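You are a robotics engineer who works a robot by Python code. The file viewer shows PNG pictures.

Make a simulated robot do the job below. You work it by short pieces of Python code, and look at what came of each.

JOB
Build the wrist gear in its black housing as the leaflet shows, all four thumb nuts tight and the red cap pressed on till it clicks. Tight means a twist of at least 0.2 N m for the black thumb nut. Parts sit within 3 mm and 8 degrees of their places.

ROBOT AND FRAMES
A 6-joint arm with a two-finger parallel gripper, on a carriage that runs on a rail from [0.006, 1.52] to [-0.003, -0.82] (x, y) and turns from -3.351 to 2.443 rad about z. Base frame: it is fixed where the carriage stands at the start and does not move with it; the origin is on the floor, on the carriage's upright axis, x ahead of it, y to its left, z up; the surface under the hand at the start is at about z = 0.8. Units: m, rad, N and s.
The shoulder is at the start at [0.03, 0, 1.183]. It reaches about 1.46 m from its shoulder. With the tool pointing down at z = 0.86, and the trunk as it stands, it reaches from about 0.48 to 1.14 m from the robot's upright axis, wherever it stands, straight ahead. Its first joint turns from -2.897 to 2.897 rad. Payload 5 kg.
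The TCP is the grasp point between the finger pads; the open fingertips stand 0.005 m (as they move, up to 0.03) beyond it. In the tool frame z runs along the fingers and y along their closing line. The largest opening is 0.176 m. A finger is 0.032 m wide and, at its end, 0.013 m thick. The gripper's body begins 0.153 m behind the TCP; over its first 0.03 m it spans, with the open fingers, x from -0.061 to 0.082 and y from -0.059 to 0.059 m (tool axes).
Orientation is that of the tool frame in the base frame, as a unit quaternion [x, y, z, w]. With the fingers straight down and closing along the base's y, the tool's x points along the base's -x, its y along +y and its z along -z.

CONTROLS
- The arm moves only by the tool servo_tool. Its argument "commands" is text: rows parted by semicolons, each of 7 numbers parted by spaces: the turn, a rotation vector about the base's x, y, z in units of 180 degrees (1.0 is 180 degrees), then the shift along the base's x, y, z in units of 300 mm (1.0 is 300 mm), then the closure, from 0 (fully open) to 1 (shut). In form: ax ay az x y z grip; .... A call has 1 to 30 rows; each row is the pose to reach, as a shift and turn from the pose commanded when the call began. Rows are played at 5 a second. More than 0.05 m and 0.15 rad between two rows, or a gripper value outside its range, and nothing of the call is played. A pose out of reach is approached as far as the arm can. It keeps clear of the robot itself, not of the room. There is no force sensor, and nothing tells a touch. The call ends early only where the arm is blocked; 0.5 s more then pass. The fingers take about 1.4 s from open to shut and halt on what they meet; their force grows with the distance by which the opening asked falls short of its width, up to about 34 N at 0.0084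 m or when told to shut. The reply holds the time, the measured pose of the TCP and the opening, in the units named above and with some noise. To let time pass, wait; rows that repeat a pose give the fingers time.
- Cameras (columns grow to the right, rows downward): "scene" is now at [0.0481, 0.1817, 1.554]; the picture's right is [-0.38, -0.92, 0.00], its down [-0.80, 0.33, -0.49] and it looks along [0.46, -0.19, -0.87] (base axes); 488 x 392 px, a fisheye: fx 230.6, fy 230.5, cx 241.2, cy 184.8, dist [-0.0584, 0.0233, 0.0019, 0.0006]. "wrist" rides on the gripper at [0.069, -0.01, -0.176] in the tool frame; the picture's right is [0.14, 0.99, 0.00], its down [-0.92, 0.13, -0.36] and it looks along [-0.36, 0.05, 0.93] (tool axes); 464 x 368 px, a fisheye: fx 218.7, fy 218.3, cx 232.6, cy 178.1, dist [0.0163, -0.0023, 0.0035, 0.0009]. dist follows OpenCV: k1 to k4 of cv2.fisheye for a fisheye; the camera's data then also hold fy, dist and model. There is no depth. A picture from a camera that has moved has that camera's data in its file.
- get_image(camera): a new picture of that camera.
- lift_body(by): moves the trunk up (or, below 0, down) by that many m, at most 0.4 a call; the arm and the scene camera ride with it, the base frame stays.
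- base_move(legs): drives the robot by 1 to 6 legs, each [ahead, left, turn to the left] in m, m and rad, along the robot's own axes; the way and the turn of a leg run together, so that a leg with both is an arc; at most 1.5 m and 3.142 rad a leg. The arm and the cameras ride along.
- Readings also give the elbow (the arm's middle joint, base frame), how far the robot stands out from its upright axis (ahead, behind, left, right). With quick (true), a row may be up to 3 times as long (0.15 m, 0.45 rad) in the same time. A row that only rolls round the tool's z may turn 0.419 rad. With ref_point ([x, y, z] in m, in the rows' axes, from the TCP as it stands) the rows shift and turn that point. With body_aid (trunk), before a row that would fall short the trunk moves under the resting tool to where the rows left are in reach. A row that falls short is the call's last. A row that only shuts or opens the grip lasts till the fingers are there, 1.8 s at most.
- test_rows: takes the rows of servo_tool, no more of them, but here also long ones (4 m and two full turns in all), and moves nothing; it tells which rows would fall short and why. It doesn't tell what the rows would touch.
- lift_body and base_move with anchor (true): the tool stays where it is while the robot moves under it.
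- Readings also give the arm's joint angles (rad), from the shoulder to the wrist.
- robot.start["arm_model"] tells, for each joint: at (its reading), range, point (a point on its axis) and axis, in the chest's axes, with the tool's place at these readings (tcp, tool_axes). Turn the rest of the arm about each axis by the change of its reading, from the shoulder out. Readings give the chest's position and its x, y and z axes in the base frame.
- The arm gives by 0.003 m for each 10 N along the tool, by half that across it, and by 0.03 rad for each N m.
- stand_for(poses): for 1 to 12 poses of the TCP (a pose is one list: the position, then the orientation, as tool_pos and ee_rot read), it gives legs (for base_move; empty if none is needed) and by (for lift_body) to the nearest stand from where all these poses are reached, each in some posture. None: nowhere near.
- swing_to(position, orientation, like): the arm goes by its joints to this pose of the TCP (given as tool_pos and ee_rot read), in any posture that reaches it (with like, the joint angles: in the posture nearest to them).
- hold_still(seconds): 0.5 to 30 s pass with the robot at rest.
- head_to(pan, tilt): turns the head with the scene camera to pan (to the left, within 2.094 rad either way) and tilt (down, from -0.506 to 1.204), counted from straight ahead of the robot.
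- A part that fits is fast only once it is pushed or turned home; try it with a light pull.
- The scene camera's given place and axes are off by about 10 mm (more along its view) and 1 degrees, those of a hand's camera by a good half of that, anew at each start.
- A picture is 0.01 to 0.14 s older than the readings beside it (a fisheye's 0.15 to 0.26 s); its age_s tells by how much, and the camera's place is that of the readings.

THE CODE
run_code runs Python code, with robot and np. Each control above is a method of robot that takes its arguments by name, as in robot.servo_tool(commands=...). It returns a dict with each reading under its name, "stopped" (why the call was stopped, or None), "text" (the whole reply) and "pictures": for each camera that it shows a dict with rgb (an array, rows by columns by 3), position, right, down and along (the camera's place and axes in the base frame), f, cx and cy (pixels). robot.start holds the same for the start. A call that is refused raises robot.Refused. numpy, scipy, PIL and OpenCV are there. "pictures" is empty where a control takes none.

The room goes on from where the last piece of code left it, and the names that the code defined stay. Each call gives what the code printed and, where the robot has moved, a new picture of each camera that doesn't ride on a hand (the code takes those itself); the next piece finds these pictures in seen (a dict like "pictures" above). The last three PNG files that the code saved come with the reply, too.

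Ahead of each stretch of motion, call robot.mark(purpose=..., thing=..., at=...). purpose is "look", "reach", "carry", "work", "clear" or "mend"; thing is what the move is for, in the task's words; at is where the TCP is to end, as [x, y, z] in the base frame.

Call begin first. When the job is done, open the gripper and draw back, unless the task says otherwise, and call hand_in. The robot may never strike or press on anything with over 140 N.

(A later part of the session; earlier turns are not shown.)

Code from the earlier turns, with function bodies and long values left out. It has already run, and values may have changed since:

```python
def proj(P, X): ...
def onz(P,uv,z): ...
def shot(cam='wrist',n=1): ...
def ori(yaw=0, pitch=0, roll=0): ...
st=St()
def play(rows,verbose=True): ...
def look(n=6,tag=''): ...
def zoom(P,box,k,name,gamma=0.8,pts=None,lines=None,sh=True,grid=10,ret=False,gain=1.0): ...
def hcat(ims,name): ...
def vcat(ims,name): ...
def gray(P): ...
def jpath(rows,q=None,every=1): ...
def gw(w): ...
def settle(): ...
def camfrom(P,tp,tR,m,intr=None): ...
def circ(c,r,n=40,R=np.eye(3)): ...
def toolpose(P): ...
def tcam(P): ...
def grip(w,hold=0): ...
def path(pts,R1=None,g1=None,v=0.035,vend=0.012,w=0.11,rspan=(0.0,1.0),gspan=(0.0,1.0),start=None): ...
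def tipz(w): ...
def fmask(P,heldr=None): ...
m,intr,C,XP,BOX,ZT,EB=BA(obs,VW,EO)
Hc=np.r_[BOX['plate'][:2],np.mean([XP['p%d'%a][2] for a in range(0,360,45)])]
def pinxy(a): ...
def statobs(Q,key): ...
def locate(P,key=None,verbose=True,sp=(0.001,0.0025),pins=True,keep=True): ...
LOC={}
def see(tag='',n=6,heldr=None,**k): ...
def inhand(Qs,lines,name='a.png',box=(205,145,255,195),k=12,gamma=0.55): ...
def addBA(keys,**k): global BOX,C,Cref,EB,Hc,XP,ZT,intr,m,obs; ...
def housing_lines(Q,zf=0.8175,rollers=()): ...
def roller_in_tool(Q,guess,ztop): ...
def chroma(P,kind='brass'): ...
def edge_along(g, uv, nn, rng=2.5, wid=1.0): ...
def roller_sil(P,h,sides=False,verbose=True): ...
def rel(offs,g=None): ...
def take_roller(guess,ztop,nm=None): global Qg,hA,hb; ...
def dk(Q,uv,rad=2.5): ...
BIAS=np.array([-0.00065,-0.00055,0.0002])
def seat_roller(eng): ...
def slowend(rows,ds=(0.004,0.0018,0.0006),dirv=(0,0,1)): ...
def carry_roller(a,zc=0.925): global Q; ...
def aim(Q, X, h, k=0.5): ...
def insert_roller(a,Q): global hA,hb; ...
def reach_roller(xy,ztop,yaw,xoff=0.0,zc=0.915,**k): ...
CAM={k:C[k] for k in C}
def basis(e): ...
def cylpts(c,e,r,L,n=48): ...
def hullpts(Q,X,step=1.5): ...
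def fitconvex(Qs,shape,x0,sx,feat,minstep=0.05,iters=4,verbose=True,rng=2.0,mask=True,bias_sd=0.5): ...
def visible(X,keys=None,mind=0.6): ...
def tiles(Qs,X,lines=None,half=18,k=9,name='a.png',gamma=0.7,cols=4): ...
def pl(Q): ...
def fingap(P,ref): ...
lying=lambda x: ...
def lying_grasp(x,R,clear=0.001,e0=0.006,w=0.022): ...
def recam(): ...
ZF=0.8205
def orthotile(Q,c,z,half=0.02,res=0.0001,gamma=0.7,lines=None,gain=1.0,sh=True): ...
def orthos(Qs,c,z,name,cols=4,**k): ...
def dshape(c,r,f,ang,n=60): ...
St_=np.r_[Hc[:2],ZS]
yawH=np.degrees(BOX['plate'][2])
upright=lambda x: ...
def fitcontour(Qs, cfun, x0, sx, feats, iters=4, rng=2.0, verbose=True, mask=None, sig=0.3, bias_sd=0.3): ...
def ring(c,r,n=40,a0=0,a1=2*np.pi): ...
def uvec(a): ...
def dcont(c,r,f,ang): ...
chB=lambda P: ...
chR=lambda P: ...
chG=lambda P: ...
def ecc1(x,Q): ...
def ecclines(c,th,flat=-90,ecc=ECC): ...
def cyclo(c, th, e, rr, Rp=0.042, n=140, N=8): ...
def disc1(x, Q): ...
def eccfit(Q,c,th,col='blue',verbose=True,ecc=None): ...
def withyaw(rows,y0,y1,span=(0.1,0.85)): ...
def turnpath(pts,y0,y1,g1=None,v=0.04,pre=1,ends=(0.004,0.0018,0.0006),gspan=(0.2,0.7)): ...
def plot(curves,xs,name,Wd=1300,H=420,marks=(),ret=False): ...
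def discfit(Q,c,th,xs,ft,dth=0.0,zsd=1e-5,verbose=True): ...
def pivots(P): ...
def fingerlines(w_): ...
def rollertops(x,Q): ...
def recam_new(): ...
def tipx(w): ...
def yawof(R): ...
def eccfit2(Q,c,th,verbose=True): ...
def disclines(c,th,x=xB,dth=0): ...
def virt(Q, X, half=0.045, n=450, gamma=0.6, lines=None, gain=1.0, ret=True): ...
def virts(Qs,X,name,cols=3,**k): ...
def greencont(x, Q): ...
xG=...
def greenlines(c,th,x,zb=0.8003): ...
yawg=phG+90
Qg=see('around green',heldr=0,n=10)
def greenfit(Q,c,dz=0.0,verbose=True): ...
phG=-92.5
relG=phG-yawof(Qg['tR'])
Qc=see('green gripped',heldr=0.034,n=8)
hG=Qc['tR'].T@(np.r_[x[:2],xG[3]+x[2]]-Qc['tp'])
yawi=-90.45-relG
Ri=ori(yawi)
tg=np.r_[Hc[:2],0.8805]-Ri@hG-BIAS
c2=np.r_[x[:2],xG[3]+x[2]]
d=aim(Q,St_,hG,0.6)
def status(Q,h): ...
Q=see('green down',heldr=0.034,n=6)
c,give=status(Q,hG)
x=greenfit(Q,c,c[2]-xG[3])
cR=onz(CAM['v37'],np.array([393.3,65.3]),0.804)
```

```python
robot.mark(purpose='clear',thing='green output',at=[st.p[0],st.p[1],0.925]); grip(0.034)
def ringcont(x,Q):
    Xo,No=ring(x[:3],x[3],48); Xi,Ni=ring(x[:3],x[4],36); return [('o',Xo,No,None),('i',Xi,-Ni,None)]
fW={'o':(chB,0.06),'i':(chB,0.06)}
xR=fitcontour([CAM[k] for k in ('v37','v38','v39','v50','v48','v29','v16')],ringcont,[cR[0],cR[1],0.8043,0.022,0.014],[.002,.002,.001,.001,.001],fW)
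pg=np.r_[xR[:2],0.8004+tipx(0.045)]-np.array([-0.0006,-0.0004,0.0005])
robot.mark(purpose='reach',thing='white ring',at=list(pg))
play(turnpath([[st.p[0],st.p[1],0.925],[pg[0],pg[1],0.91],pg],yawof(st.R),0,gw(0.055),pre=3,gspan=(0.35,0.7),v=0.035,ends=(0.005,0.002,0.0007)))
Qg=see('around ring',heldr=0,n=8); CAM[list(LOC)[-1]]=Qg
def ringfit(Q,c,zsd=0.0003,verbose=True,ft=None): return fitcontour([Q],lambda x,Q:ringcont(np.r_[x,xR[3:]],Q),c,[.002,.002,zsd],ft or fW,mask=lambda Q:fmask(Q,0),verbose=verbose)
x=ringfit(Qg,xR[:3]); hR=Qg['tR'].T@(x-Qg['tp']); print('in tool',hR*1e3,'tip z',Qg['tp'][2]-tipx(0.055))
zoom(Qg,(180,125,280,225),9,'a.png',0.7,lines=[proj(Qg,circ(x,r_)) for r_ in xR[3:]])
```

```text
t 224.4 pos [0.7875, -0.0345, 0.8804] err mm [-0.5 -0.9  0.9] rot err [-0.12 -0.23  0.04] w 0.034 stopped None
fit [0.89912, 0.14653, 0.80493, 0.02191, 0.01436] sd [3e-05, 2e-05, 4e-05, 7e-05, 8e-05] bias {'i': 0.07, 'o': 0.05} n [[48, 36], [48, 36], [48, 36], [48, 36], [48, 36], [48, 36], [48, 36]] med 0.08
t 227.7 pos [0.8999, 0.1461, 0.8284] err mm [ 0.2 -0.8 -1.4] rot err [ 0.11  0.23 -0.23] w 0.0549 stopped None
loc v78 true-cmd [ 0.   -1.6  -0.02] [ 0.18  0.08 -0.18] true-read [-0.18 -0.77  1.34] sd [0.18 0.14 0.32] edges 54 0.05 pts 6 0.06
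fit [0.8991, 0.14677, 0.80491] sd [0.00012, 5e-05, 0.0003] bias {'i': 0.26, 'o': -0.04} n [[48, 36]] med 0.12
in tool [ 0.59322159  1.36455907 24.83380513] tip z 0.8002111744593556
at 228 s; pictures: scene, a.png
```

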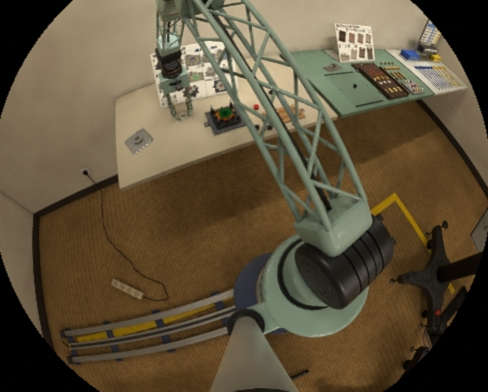

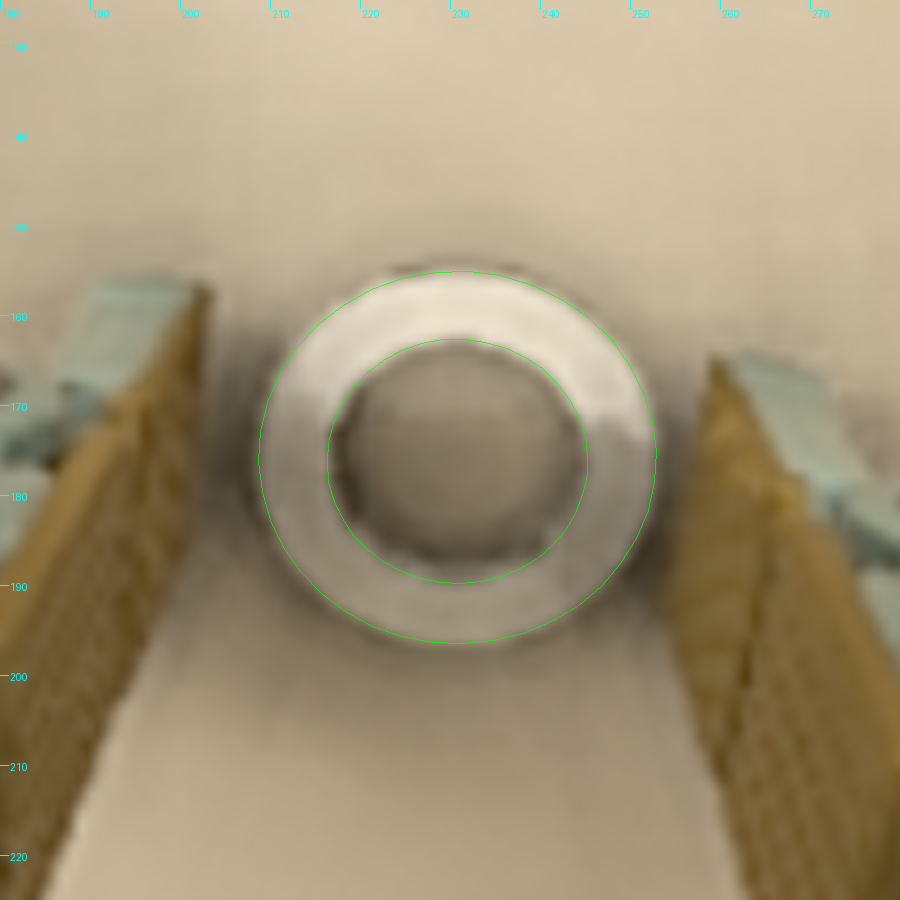

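```python
grip(0.038,1); Qc=see('ring gripped',heldr=0.024,n=6); x=ringfit(Qc,xR[:3]); hR=Qc['tR'].T@(x-Qc['tp']); print('in tool',hR*1e3)
hR[1]=0; hRb=hR+[0,0,0.0046]; tg=np.r_[Hc[:2],0.8690]-st.R@hRb-BIAS
robot.mark(purpose='carry',thing='white ring',at=list(tg-[0,0,0.024]))
rows=[(st.p+[0,0,z],st.R,st.g) for z in (0.002,0.006)]; p0=st.p.copy(); st.p=rows[-1][0]
rows+=turnpath([[st.p[0],st.p[1],0.925],[tg[0],tg[1],0.925],tg],0,0,pre=0,v=0.03,ends=(0.008,0.004,0.0018,0.0006)); st.p=p0
play(rows)
Q=see('ring over hub',heldr=0.024,n=8); c=Q['tp']+Q['tR']@hR; x=ringfit(Q,c,0.002); print('in tool',Q['tR'].T@(x-Q['tp'])*1e3,'to axis',(Hc-c)[:2]*1e3,c[2])
zoom(Q,(180,125,280,225),9,'a.png',0.7,lines=[proj(Q,circ(c,r_)) for r_ in xR[3:]]+[proj(Q,circ(np.r_[Hc[:2],0.8665],0.013))])
```

```text
t 229.2 pos [0.8999, 0.1462, 0.8285] err mm [ 0.2 -0.7 -1.3] rot err [ 0.11  0.23 -0.23] w 0.0434 stopped None
loc v79 true-cmd [-0.06 -1.58  0.1 ] [ 0.15  0.04 -0.17] true-read [-0.14 -0.85  1.37] sd [0.18 0.13 0.31] edges 55 0.05 pts 7 0.06
fit [0.89904, 0.14523, 0.8049] sd [0.00013, 8e-05, 0.0003] bias {'i': 0.38, 'o': -0.0} n [[31, 36]] med 0.21
in tool [ 0.6026097  -0.19518559 24.96847594]
t 233.7 pos [0.7883, -0.0336, 0.8988] err mm [-0.9 -0.2  0.4] rot err [ 0.11  0.23 -0.23] w 0.0434 stopped None
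loc v80 true-cmd [-0.22 -0.41  0.22] [ 0.16  0.18 -0.2 ] true-read [ 0.46 -0.11  0.09] sd [0.14 0.14 0.19] edges 128 0.11 pts 8 0.07
fit [0.78807, -0.03402, 0.87358] sd [0.00054, 9e-05, 0.0015] bias {'i': 0.58, 'o': 0.39} n [[32, 34]] med 0.2
in tool [ 0.80760412 -0.27959651 25.01203997] to axis [-0.35040472 -0.21455102] 0.8736270101816435
at 234 s; pictures: scene, a.png
```

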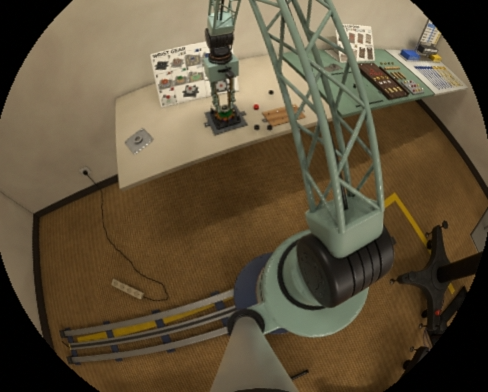

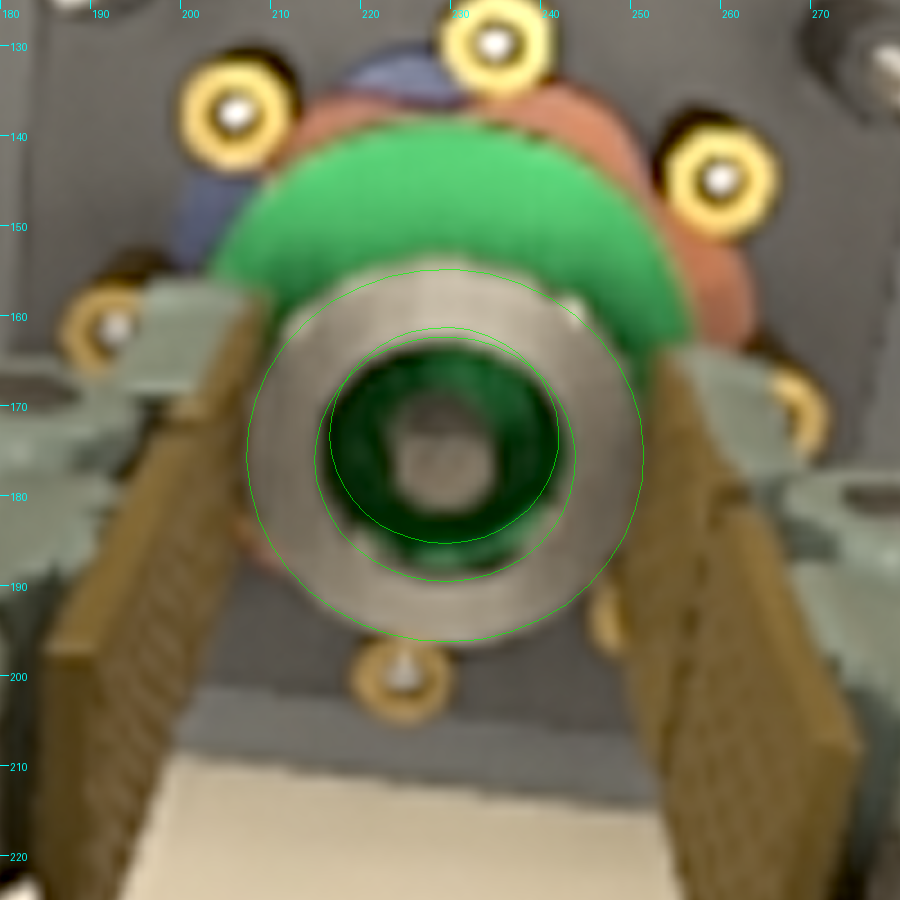

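```python
d=aim(Q,np.r_[Hc[:2],0.866],hRb,0.5); z=Q['tp'][2]-tipx(0.044)-0.8452; print(d*1e3,z)
r=rel([[d[0],d[1],-f] for f in (0.001,0.0025,0.005,0.009,0.015,z-0.003,z)])
Q=see('ring down',heldr=0.024,n=6); c=Q['tp']+Q['tR']@hR; x=ringfit(Q,c,0.002); print('in tool',Q['tR'].T@(x-Q['tp'])*1e3,'to axis',(Hc-c)[:2]*1e3,c[2])
if (Q['tp']-st.p)[2]<0.0013:
    robot.mark(purpose='clear',thing='white ring',at=[st.p[0],st.p[1],0.925]); grip(0.051,1)
    Q2=see('ring released',heldr=0.0,n=8); x=ringfit(Q2,np.r_[Hc[:2],0.848],0.003)
    hcat([zoom(q,(180,125,280,225),7,'',0.6,ret=True) for q in (Q,Q2)],'a.png')
recam_new()
cC=onz(CAM['v57'],np.array([152.,34]),0.812); print(cC,visible(cC,mind=0.4))
orthos([CAM[k] for k in ('v57','v58','v64','1','3','4')],cC,0.805,'b.png',half=0.085,res=0.00036,cols=3,gamma=1.0)
```

```text
[-0.12200171 -0.15492341 -3.01459267] 0.023511122687839725
t 236.1 pos [0.788, -0.0333, 0.8758] err mm [-1.1  0.3  0.9] rot err [ 0.11  0.23 -0.23] w 0.0434 stopped None
loc v81 true-cmd [-0.65 -0.12  0.66] [ 0.09  0.15 -0.19] true-read [ 0.41 -0.38 -0.18] sd [0.12 0.14 0.17] edges 121 0.11 pts 5 0.22
fit [0.78794, -0.03378, 0.85138] sd [0.00054, 0.00013, 0.00151] bias {'i': -0.21, 'o': 0.03} n [[23, 13]] med 0.17
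in tool [ 0.40863034 -0.13565063 24.13408011] to axis [ 0.18686062 -0.31428622] 0.8505492094615716
t 237.3 pos [0.7881, -0.0333, 0.8757] err mm [-1.   0.3  0.8] rot err [ 0.11  0.23 -0.23] w 0.0509 stopped None
loc v82 true-cmd [-0.6  -0.13  0.58] [ 0.11  0.14 -0.19] true-read [ 0.36 -0.4  -0.26] sd [0.12 0.13 0.17] edges 124 0.1 pts 6 0.16
fit [0.78773, -0.0338, 0.84924] sd [0.00064, 9e-05, 0.00183] bias {'i': -0.11, 'o': 0.04} n [[36, 17]] med 0.14
[0.8427923  0.38945233 0.812     ] [('1', 0.57), ('v26', 0.53), ('v27', 0.52), ('v29', 0.51), ('v57', 0.25), ('v58', 0.23), ('v59', 0.23), ('v60', 0.52), ('v61', 0.52), ('v62', 0.5), ('v63', 0.5), ('v64', 0.29), ('v71', 0.51), ('v65', 0.29), ('v66', 0.51), ('v67', 0.51), ('v68', 0.51), ('v69', 0.51), ('v70', 0.51), ('v74', 0.53), ('v75', 0.53), ('v76', 0.51), ('v77', 0.51), ('v78', 0.32), ('v79', 0.32), ('v80', 0.52), ('v81', 0.51), ('v82', 0.51)]
at 238 s; pictures: scene, a.png, b.png
```

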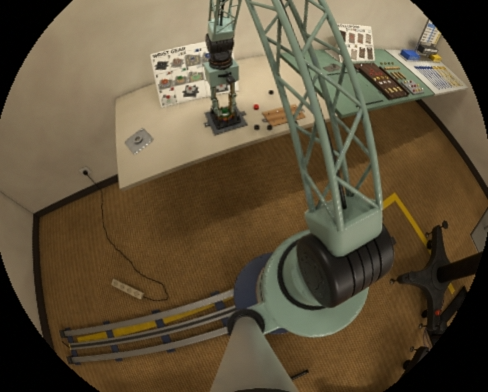

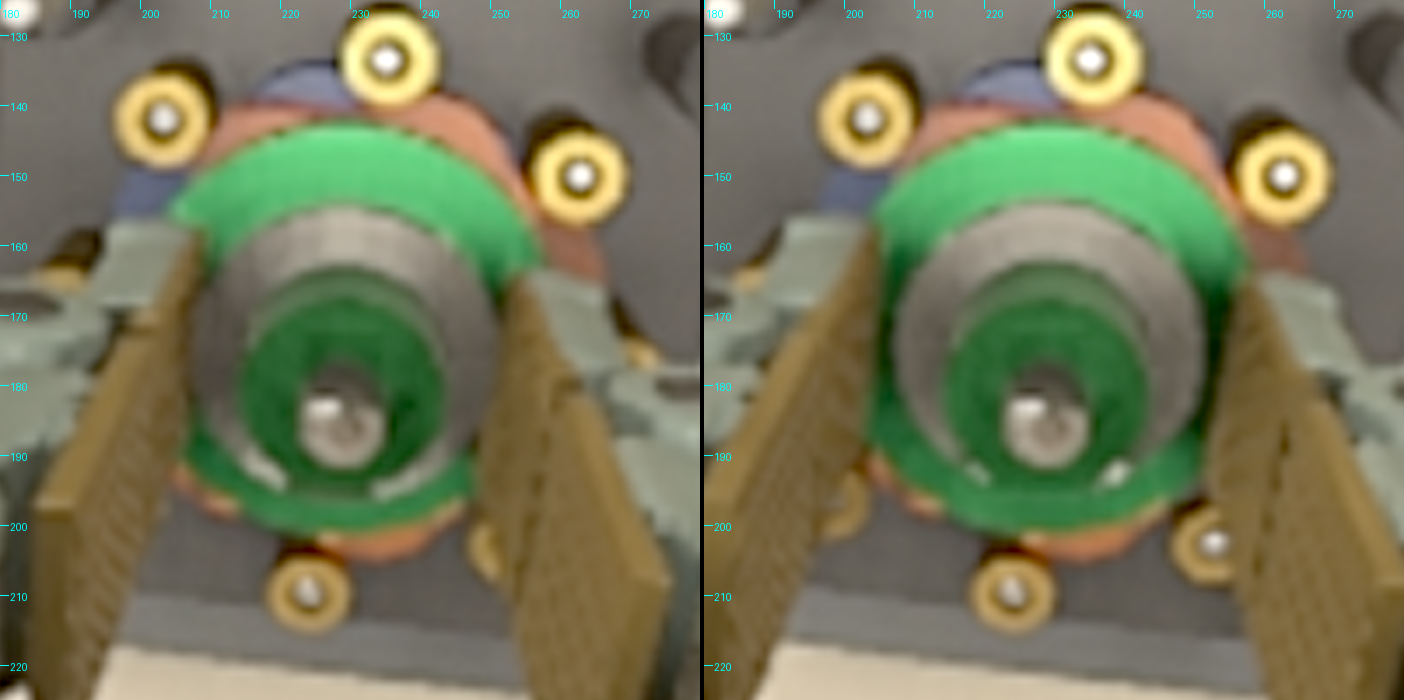

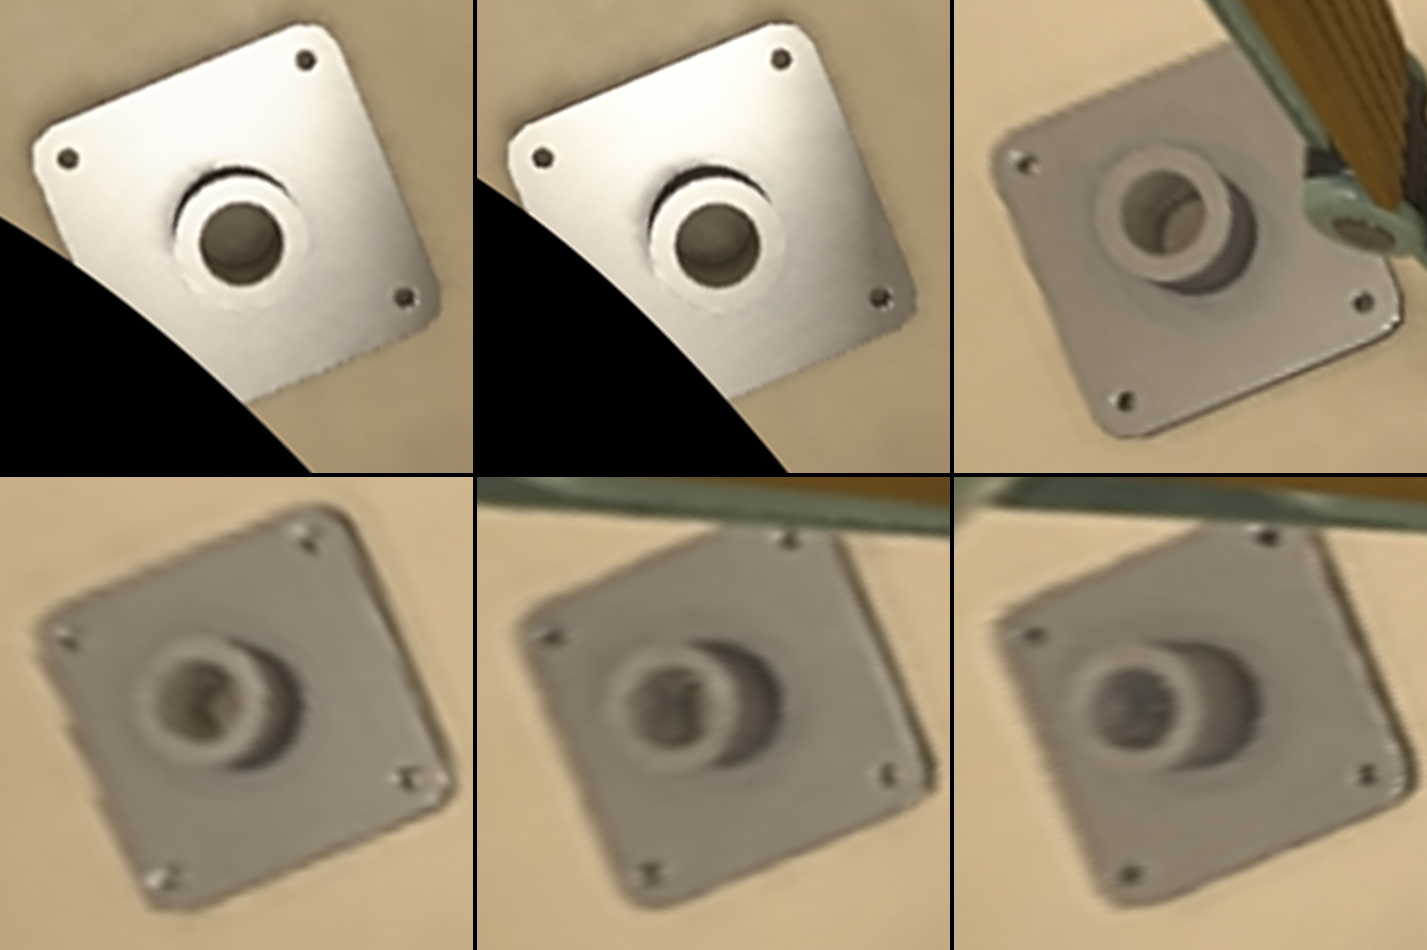

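```python
def covercont(x,Q):
    # cx,cy,z,ang,a(hole half spacing),rh,half size,boss R,bore,boss z
    c=x[:3]; out=[]
    for i in range(4):
        X,N=ring(c+np.sqrt(2)*x[4]*uvec(x[3]+45+90*i),x[5],14); out.append(('h',X,N,None))
    X,N=ring(np.r_[c[:2],x[9]],x[8],36); out.append(('h',X,N,None))
    for i in range(4):
        X=c+x[6]*uvec(x[3]+90*i)+np.linspace(-.04,.04,17)[:,None]*uvec(x[3]+90*i+90); N=np.tile(uvec(x[3]+90*i),(17,1)); s=(N*(Q['position']-X)).sum(1)
        out.append(('e',X,N,s<0))
    return out
fC={'h':(lambda P:-gray(P)/255,0.05),'e':(lambda P:-chroma(P),0.04)}
xC=fitcontour([CAM[k] for k in ('v57','v58','v64','v65','v78','4','3','v29','v77')],covercont,[0.8446,0.3894,0.805,22.5,0.046,0.0038,0.058,0.022,0.0145,0.816],[.002,.002,.002,3,.001,.001,.002,.002,.001,.003],fC,mask=lambda Q:fmask(Q,0),iters=5)
def coverlines(c,ang,x):
    c=np.array(c); L=[circ(c+np.sqrt(2)*x[4]*uvec(ang+45+90*i),x[5]) for i in range(4)]
    L+=[circ(c+[0,0,x[9]-x[2]],x[8]),circ(c+[0,0,x[9]-x[2]],x[7]),circ(c,x[7]),np.array([c+np.sqrt(2)*x[6]*uvec(ang+45+90*i) for i in range(5)])]; return L
virts([CAM[k] for k in ('v57','v64','4')],xC[:3],'a.png',half=0.08,gamma=1.0,lines=coverlines(xC[:3],xC[3],xC))
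def stud(i,a=0.0465): return np.r_[Hc[:2],0]+np.sqrt(2)*a*uvec(yawH+45+90*i)
SL=[]
for i in range(4): SL+=[circ(stud(i)+[0,0,z],r_) for z,r_ in((ZF,.006),(0.8485,.006),(0.8485,.003),(0.869,.003))]
ims=[virt(CAM[k],stud(i)+[0,0,0.85],half=0.03,n=330,lines=SL) for k,i in(('v42',3),('v42',2),('v37',0),('v37',1),('v71',1),('v71',2),('v56',0),('v56',1),('4',0),('4',1),('v16',3),('v35',3))]
vcat([hcat(ims[i:i+4],None) for i in range(0,12,4)],'b.png')
```

```text
fit [0.84493, 0.38955, 0.80305, 22.57669, 0.04675, 0.00376, 0.06222, 0.022, 0.01471, 0.81527] sd [3e-05, 4e-05, 7e-05, 0.03873, 3e-05, 7e-05, 0.00014, 0.002, 7e-05, 5e-05] bias {'e': -1.77, 'h': -0.2} n [[14, 0, 14, 14, 36, 0, 3, 11, 13], [14, 0, 14, 14, 36, 0, 0, 11, 0], [10, 14, 10, 0, 36, 0, 6, 0, 0], [6, 14, 14, 0, 36, 0, 6, 0, 0], [7, 14, 14, 14, 36, 0, 5, 0, 0], [0, 7, 11, 0, 19, 0, 11, 0, 0], [0, 4, 7, 0, 15, 0, 11, 0, 0], [7, 0, 7, 5, 36, 3, 3, 0, 0], [6, 3, 7, 6, 36, 5, 2, 0, 0]] med 0.15
at 238 s; pictures: a.png, b.png
```

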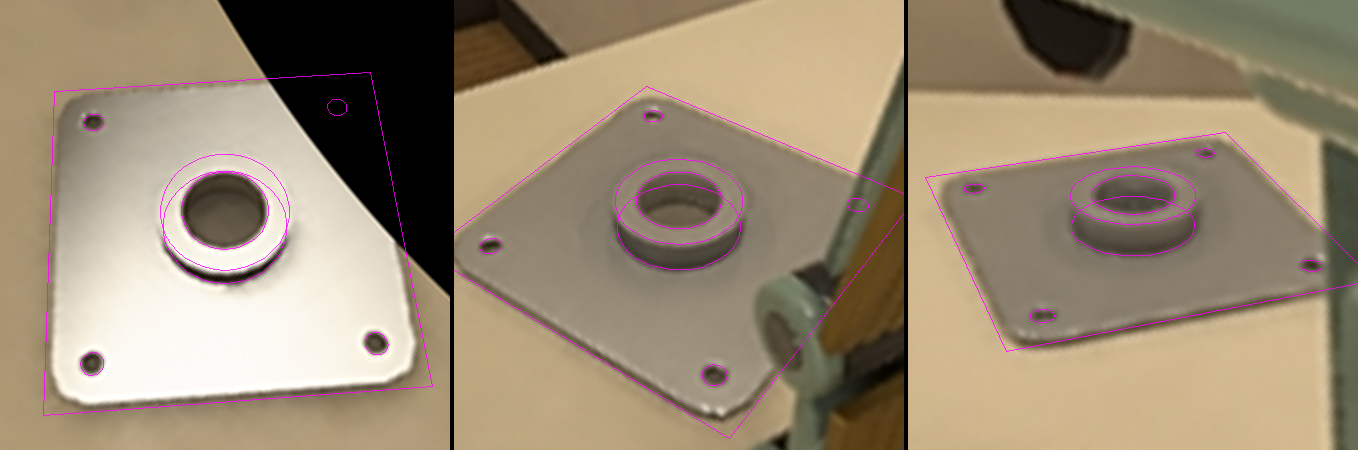

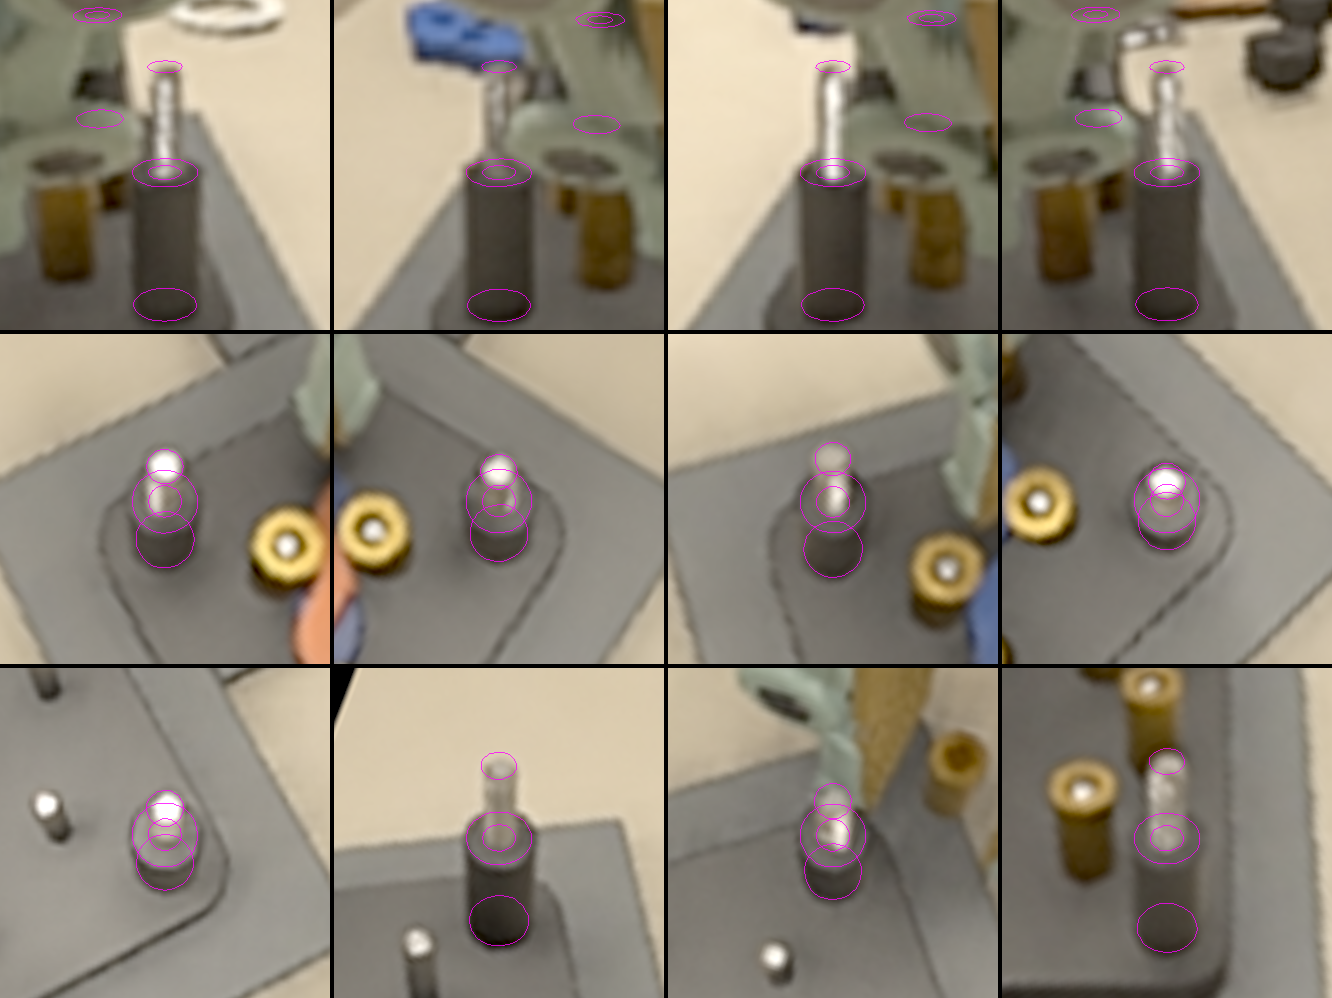

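```python
print(st.last['text'][:1200])
print('cover',visible(xC[:3],mind=0.3))
print('n1',visible(XP['n1']))
print('n2',visible(XP['n2']))
print('n3',visible(XP['n3']))
print('n4',visible(np.array([0.885,-0.32,0.815])))
print('cap',visible(np.array([0.795,-0.197,0.815])))
P=shot('scene',6); zoom(P,(0,0,488,392),2.5,'a.png',grid=0)
```

```text
t: 237.8
tool_pos: [0.7881, -0.0333, 0.8757]
ee_rot: [0.002, 1.0, 0.001, -0.002]
grip_width: 0.0509
joint angles: [0.045, 0.803, 0.0, 1.848, 0.002, 0.494, -0.044]
elbow: [0.5258, -0.0229, 1.6025]
trunk travel left (down, up): [-0.15, 0.2]
robot x, y, heading: [0.0032, 0.0011, -0.005]
stands out: [0.85, 0.247, 1.75, 1.051]
chest position: [-0.0002, 0.0011, 1.1824]
chest axes: [[1.0, 0.0, 0.0], [0.0, 1.0, 0.0], [0.0, 0.0, 1.0]]
head pan, tilt: [-0.394, 1.054]
cover [('1', 0.57), ('v26', 0.53), ('v27', 0.53), ('v29', 0.51), ('v30', 0.51), ('v35', 0.66), ('v31', 0.51), ('v32', 0.51), ('v33', 0.51), ('v36', 0.65), ('v57', 0.26), ('v58', 0.23), ('v59', 0.23), ('v60', 0.53), ('v61', 0.53), ('v62', 0.5), ('v63', 0.5), ('v64', 0.3), ('v71', 0.51), ('v65', 0.3), ('v66', 0.51), ('v67', 0.51), ('v68', 0.51), ('v69', 0.51), ('v70', 0.51), ('v74', 0.54), ('v75', 0.53), ('v76', 0.52), ('v77', 0.51), ('v78', 0.33), ('v79', 0.33), ('v80', 0.53), ('v81', 0.52), ('v82', 0.52)]
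n1 [('0', 0.46), ('1', 0.38), ('5', 0.26), ('v09', 0.25), ('v10', 0.25), ('v11', 0.24), ('v14', 0.31), ('v15', 0.31), ('v16', 0.25), ('v17', 0.29), ('v18', 0.28), ('v26', 0.27), ('v27', 0.26), ('v29', 0.28), ('v30', 0.27), ('v35', 0.28), ('v31', 0.27), ('v32', 0.27), ('v33', 0.27), ('v34', 0.26), ('v36', 0.27), ('v40', 0.34), ('v60', 0.29), ('v61', 0.29), ('v62', 0.25), ('v63', 0.25), ('v71', 0.26), ('v66', 0.26), ('v67', 0.26), ('v68', 0.26), ('v69', 0.26), ('v70', 0.26), ('v74', 0.31), ('v75', 0.3), ('v76', 0.28), ('v77', 0.27), ('v80', 0.28), ('v81', 0.26), ('v82', 0.26)]
n2 [('0', 0.46), ('1', 0.4), ('5', 0.27), ('v09', 0.27), ('v10', 0.26), ('v11', 0.26), ('v14', 0.35), ('v15', 0.34), ('v16', 0.28), ('v17', 0.32), ('v18', 0.32), ('v25', 0.29), ('v26', 0.29), ('v27', 0.28), ('v35', 0.28), ('v36', 0.27), ('v40', 0.32), ('v41', 0.32), ('v42', 0.21), ('v60', 0.32), ('v61', 0.31), ('v62', 0.28), ('v63', 0.28), ('v71', 0.29), ('v66', 0.29), ('v67', 0.29), ('v68', 0.29), ('v69', 0.29), ('v70', 0.29), ('v74', 0.33), ('v75', 0.32), ('v76', 0.31), ('v77', 0.3), ('v80', 0.31), ('v81', 0.29), ('v82', 0.29)]
n3 [('0', 0.49), ('1', 0.47), ('v17', 0.41), ('v26', 0.37), ('v35', 0.31), ('v36', 0.3), ('v40', 0.31), ('v41', 0.3), ('v74', 0.41), ('v75', 0.4)]
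n4 [('0', 0.56), ('1', 0.46), ('5', 0.36), ('v09', 0.36), ('v10', 0.36), ('v11', 0.36), ('v19', 0.21), ('v20', 0.21), ('v28', 0.26), ('v29', 0.39), ('v30', 0.39), ('v31', 0.39), ('v32', 0.39), ('v33', 0.39), ('v40', 0.21), ('v41', 0.2), ('v45', 0.2), ('v60', 0.43), ('v61', 0.42), ('v74', 0.44), ('v75', 0.43), ('v76', 0.42), ('v80', 0.42)]
cap [('0', 0.5), ('1', 0.38), ('5', 0.28), ('v12', 0.34), ('v09', 0.27), ('v10', 0.27), ('v11', 0.26), ('v13', 0.32), ('v16', 0.25), ('v19', 0.29), ('v20', 0.29), ('v21', 0.28), ('v22', 0.28), ('v23', 0.28), ('v24', 0.27), ('v25', 0.28), ('v26', 0.32), ('v27', 0.31), ('v29', 0.3), ('v30', 0.29), ('v31', 0.29), ('v32', 0.29), ('v33', 0.29), ('v34', 0.28), ('v40', 0.26), ('v41', 0.25), ('v42', 0.16), ('v43', 0.15), ('v44', 0.14), ('v46', 0.36), ('v47', 0.36), ('v48', 0.32), ('v50', 0.34), ('v54', 0.34), ('v55', 0.33), ('v56', 0.33), ('v60', 0.33), ('v61', 0.32), ('v62', 0.29), ('v63', 0.29), ('v71', 0.29), ('v66', 0.3), ('v67', 0.3), ('v68', 0.3), ('v69', 0.3), ('v70', 0.3), ('v74', 0.34), ('v75', 0.33), ('v76', 0.31), ('v77', 0.3), ('v80', 0.32), ('v81', 0.3), ('v82', 0.3)]
at 238 s; pictures: a.png
```

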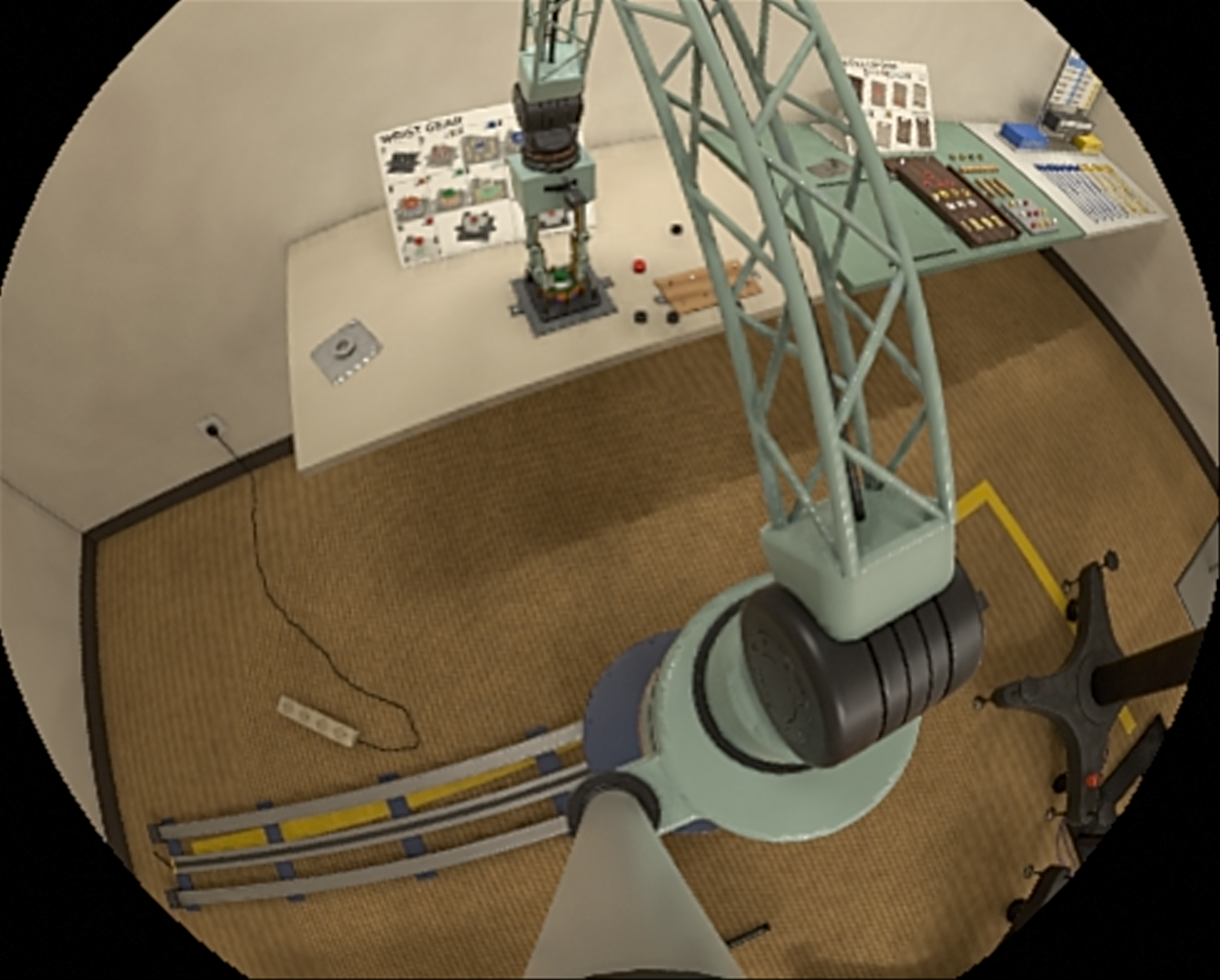

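```python
ims=[]
for k in ['v58','v78','v64']:
    Q=CAM[k]; ims.append(virt(Q,xC[:3],half=0.09,n=500,gamma=0.9,lines=None))
hcat(ims,'a.png')
# leaflet best views
X=np.array([1.02,0.03,0.87])
vs=[]
for k,Q in CAM.items():
    uv=proj(Q,X); d=X-Q['position']
    if 15<uv[0]<449 and 12<uv[1]<300: vs.append((round(float(np.linalg.norm(d)),3),k,np.round(uv)))
print(sorted(vs,key=lambda a:a[0])[:12])
zoom(CAM['1'],(0,0,464,368),2.5,'b.png',grid=0)
```

```text
[(0.217, '4', array([124., 243.])), (0.254, '2', array([255.,  40.])), (0.262, 'v78', array([109., 288.])), (0.262, 'v79', array([109., 288.])), (0.267, '3', array([153., 216.])), (0.286, 'v48', array([448., 158.])), (0.295, 'v16', array([417., 234.])), (0.306, 'v39', array([416., 224.])), (0.308, 'v38', array([415., 216.])), (0.309, 'v37', array([414., 208.])), (0.314, 'v55', array([424., 198.])), (0.314, 'v56', array([424., 198.]))]
at 238 s; pictures: a.png, b.png
```

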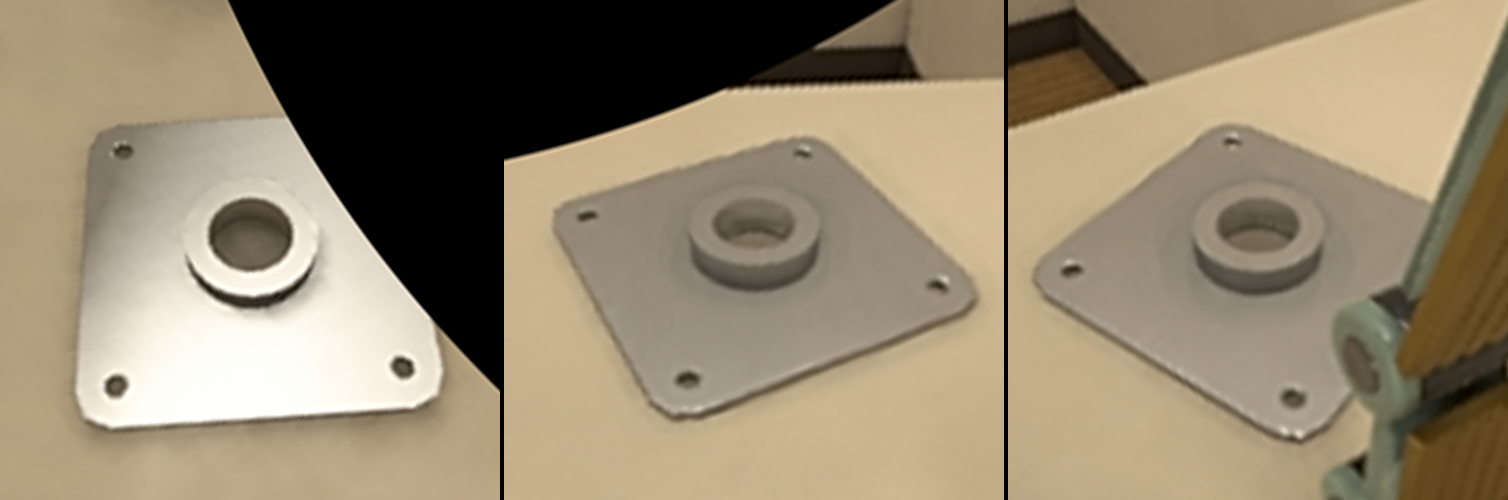

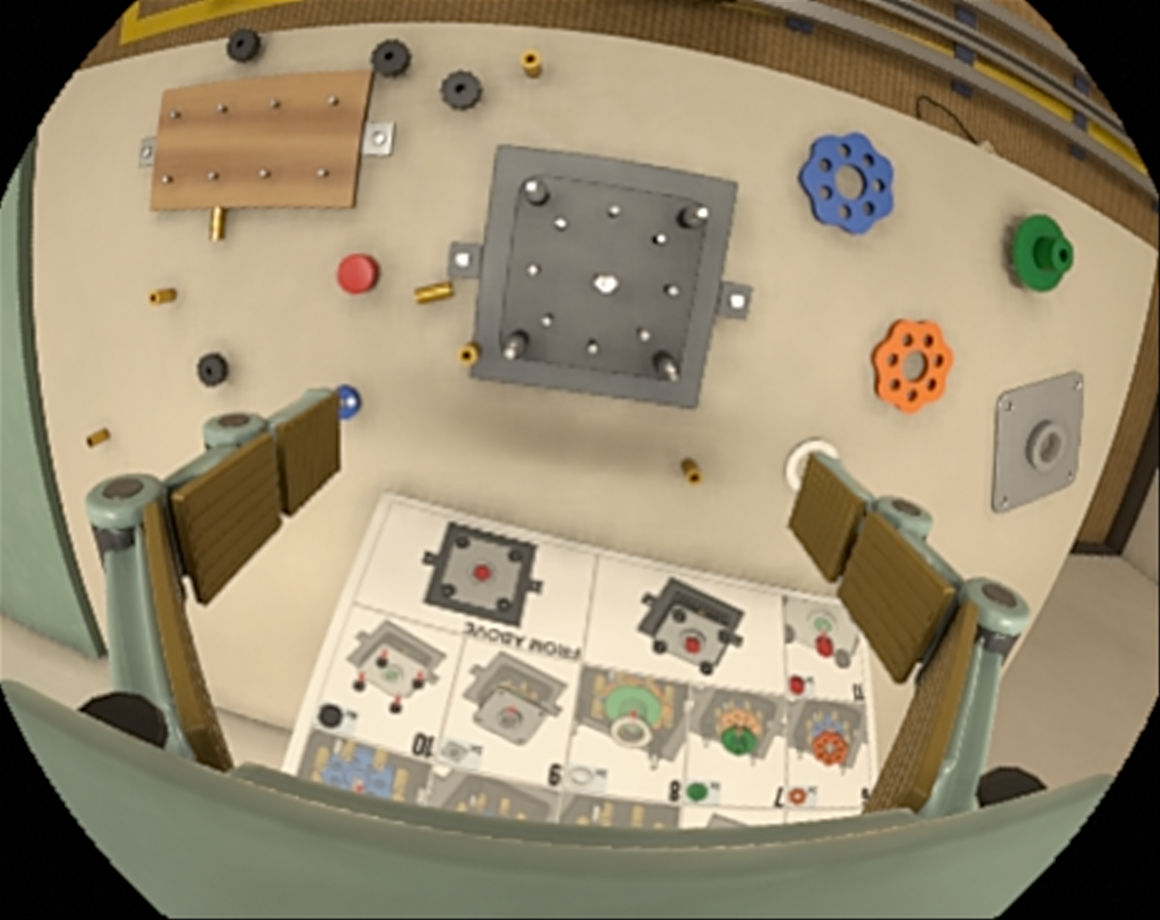

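```python
zoom(CAM['2'],(0,0,464,368),2.5,'a.png',grid=0)
n4=np.array([0.885,-0.32,0.81]); cap0=np.array([0.795,-0.197,0.808])
virts([CAM[k] for k in ['v19','v20','v28','v40','v41','v45']],n4,'b.png',half=0.025,n=400,gamma=0.5)
virts([CAM[k] for k in ['v42','v43','v44','v40','v25','v16']],cap0,'c.png',half=0.025,n=400,gamma=0.7)
```

```text
at 238 s; pictures: a.png, b.png, c.png
```

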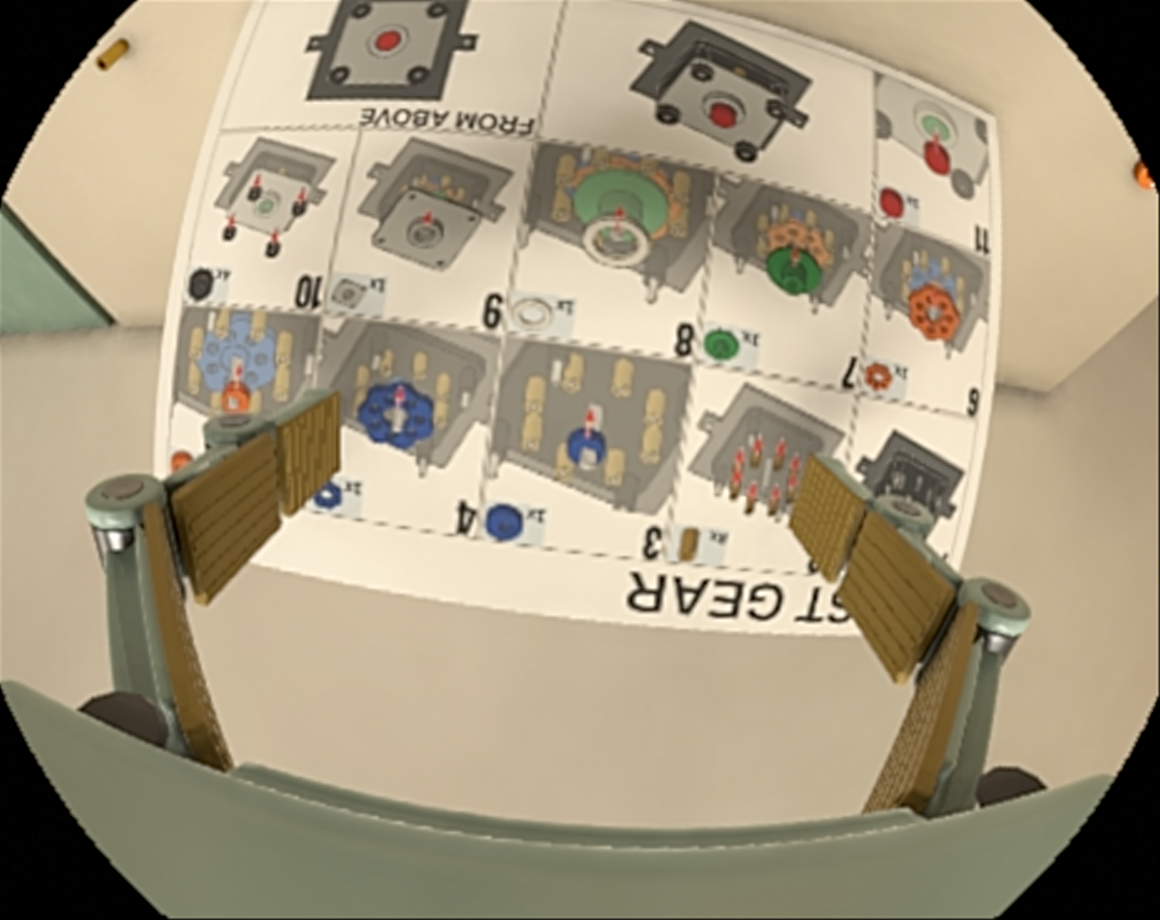

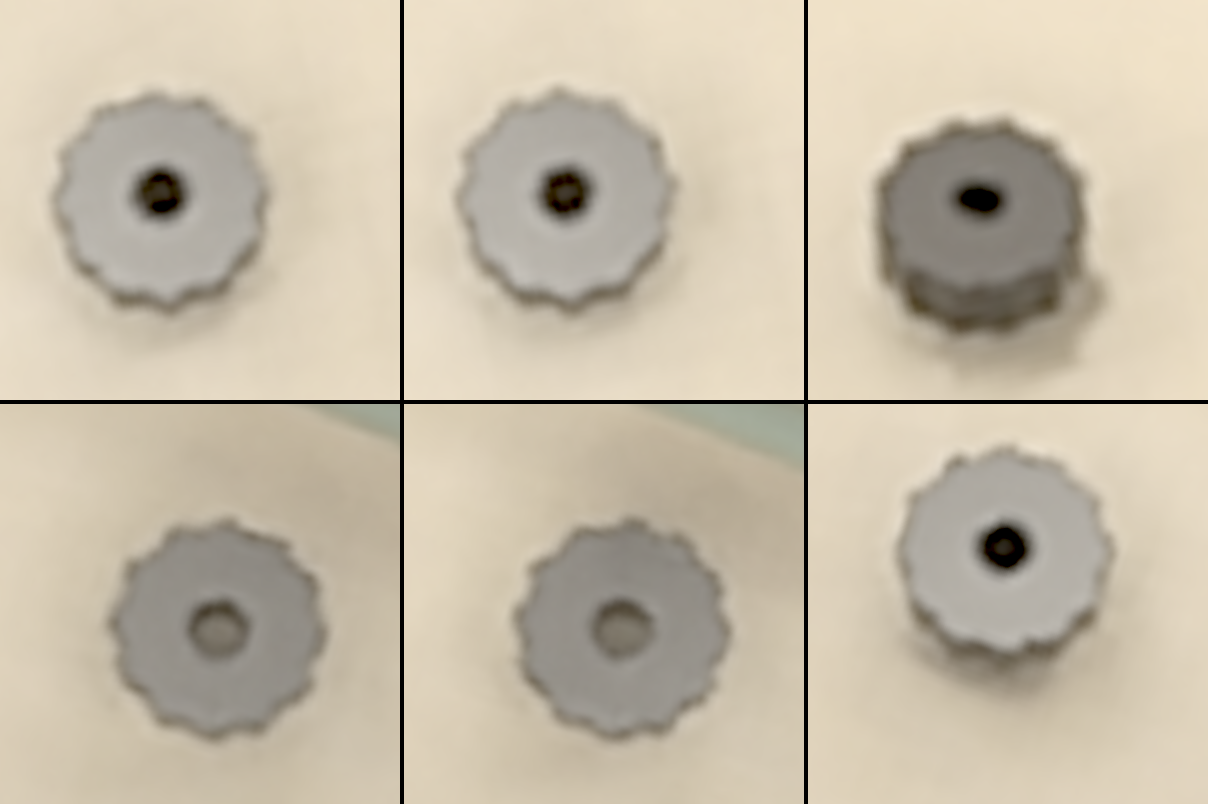

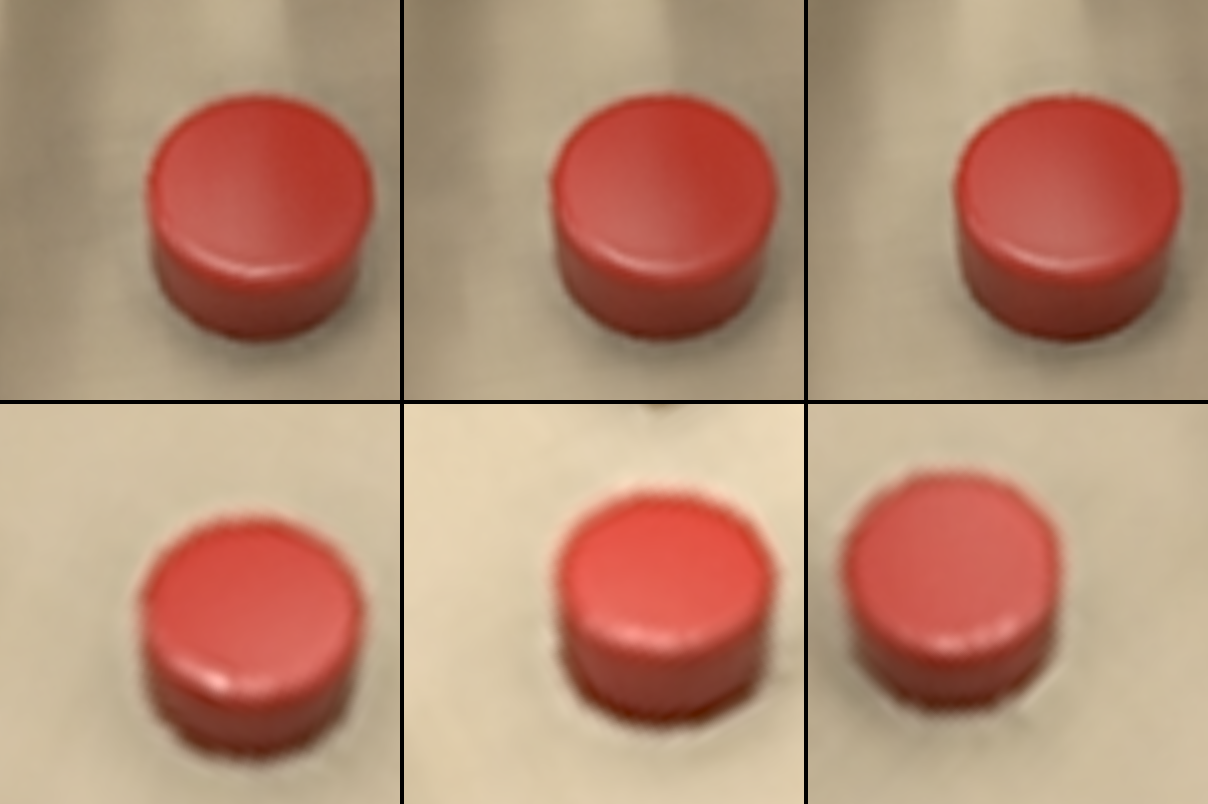

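```python
yC=22.6
ph=np.r_[xC[:2],0.852]-BIAS
rows=path([st.p+[0,0,0.075],ph+[0,0,0.09],ph],ori(yC),gw(0.064),v=0.045,rspan=(0.15,0.85),gspan=(0.2,0.7))
for r in rows: print(np.round(r[0],4),round(yawof(r[1]),1),round((1-r[2])*176,1))
jpath(rows,every=5)
print(tipx(0.044),tipx(0.064))
```

```text
[ 0.7891 -0.0336  0.8911] 0.0 51.0
[ 0.7891 -0.0336  0.9204] 0.0 51.0
[ 0.7922 -0.0101  0.9493] 0.1 51.0
[0.798  0.0337 0.9486] 1.8 51.5
[0.8039 0.0774 0.9477] 4.1 53.2
[0.8097 0.1211 0.9469] 6.8 55.4
[0.8155 0.1648 0.9461] 9.8 57.9
[0.8214 0.2085 0.9453] 12.9 60.3
[0.8272 0.2523 0.9444] 15.9 62.4
[0.833  0.296  0.9436] 18.6 63.9
[0.8389 0.3397 0.9428] 20.9 64.0
[0.8445 0.3823 0.937 ] 22.6 64.0
[0.8456 0.3901 0.896 ] 22.6 64.0
[0.8456 0.3901 0.8676] 22.6 64.0
[0.8456 0.3901 0.8518] 22.6 64.0
0 [ 0.05  0.78  0.    1.85  0.    0.51 -0.05]  
5 [-0.15  0.74  0.    1.76  0.    0.64  0.03]  
10 [-0.4   0.84  0.    1.52  0.    0.78  0.03]  
14 [-0.44  0.97  0.    1.46  0.    0.71  0.05]  
0.029882267131505963 0.029030123013074893
at 238 s; pictures: none, as the robot has not moved
```

```python
robot.mark(purpose='clear',thing='white ring',at=list(map(float,rows[1][0])))
robot.mark(purpose='reach',thing='grey cover',at=list(map(float,np.r_[xC[:2],0.835])))
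play(rows)
settle(); P=look(6,'cover hover'); P['heldr']=0
Q=camfrom(P,*toolpose(P),m,intr); Q['tp'],Q['tR']=toolpose(P); Qc0=Q
print(Q['tp']-st.p, P['meas'][0]-st.p)
zoom(Q,(60,40,420,330),3.2,'a.png',lines=[proj(Q,l) for l in coverlines(xC[:3],xC[3],xC)])
```

```text
t 241.3 pos [0.8453, 0.3898, 0.8523] err mm [-0.3 -0.3  0.5] rot err [0.09 0.13 0.13] w 0.0637 stopped None
[-0.00048175 -0.00032556  0.00058812] [-0.00038399 -0.00059643  0.0005    ]
at 242 s; pictures: scene, a.png
```

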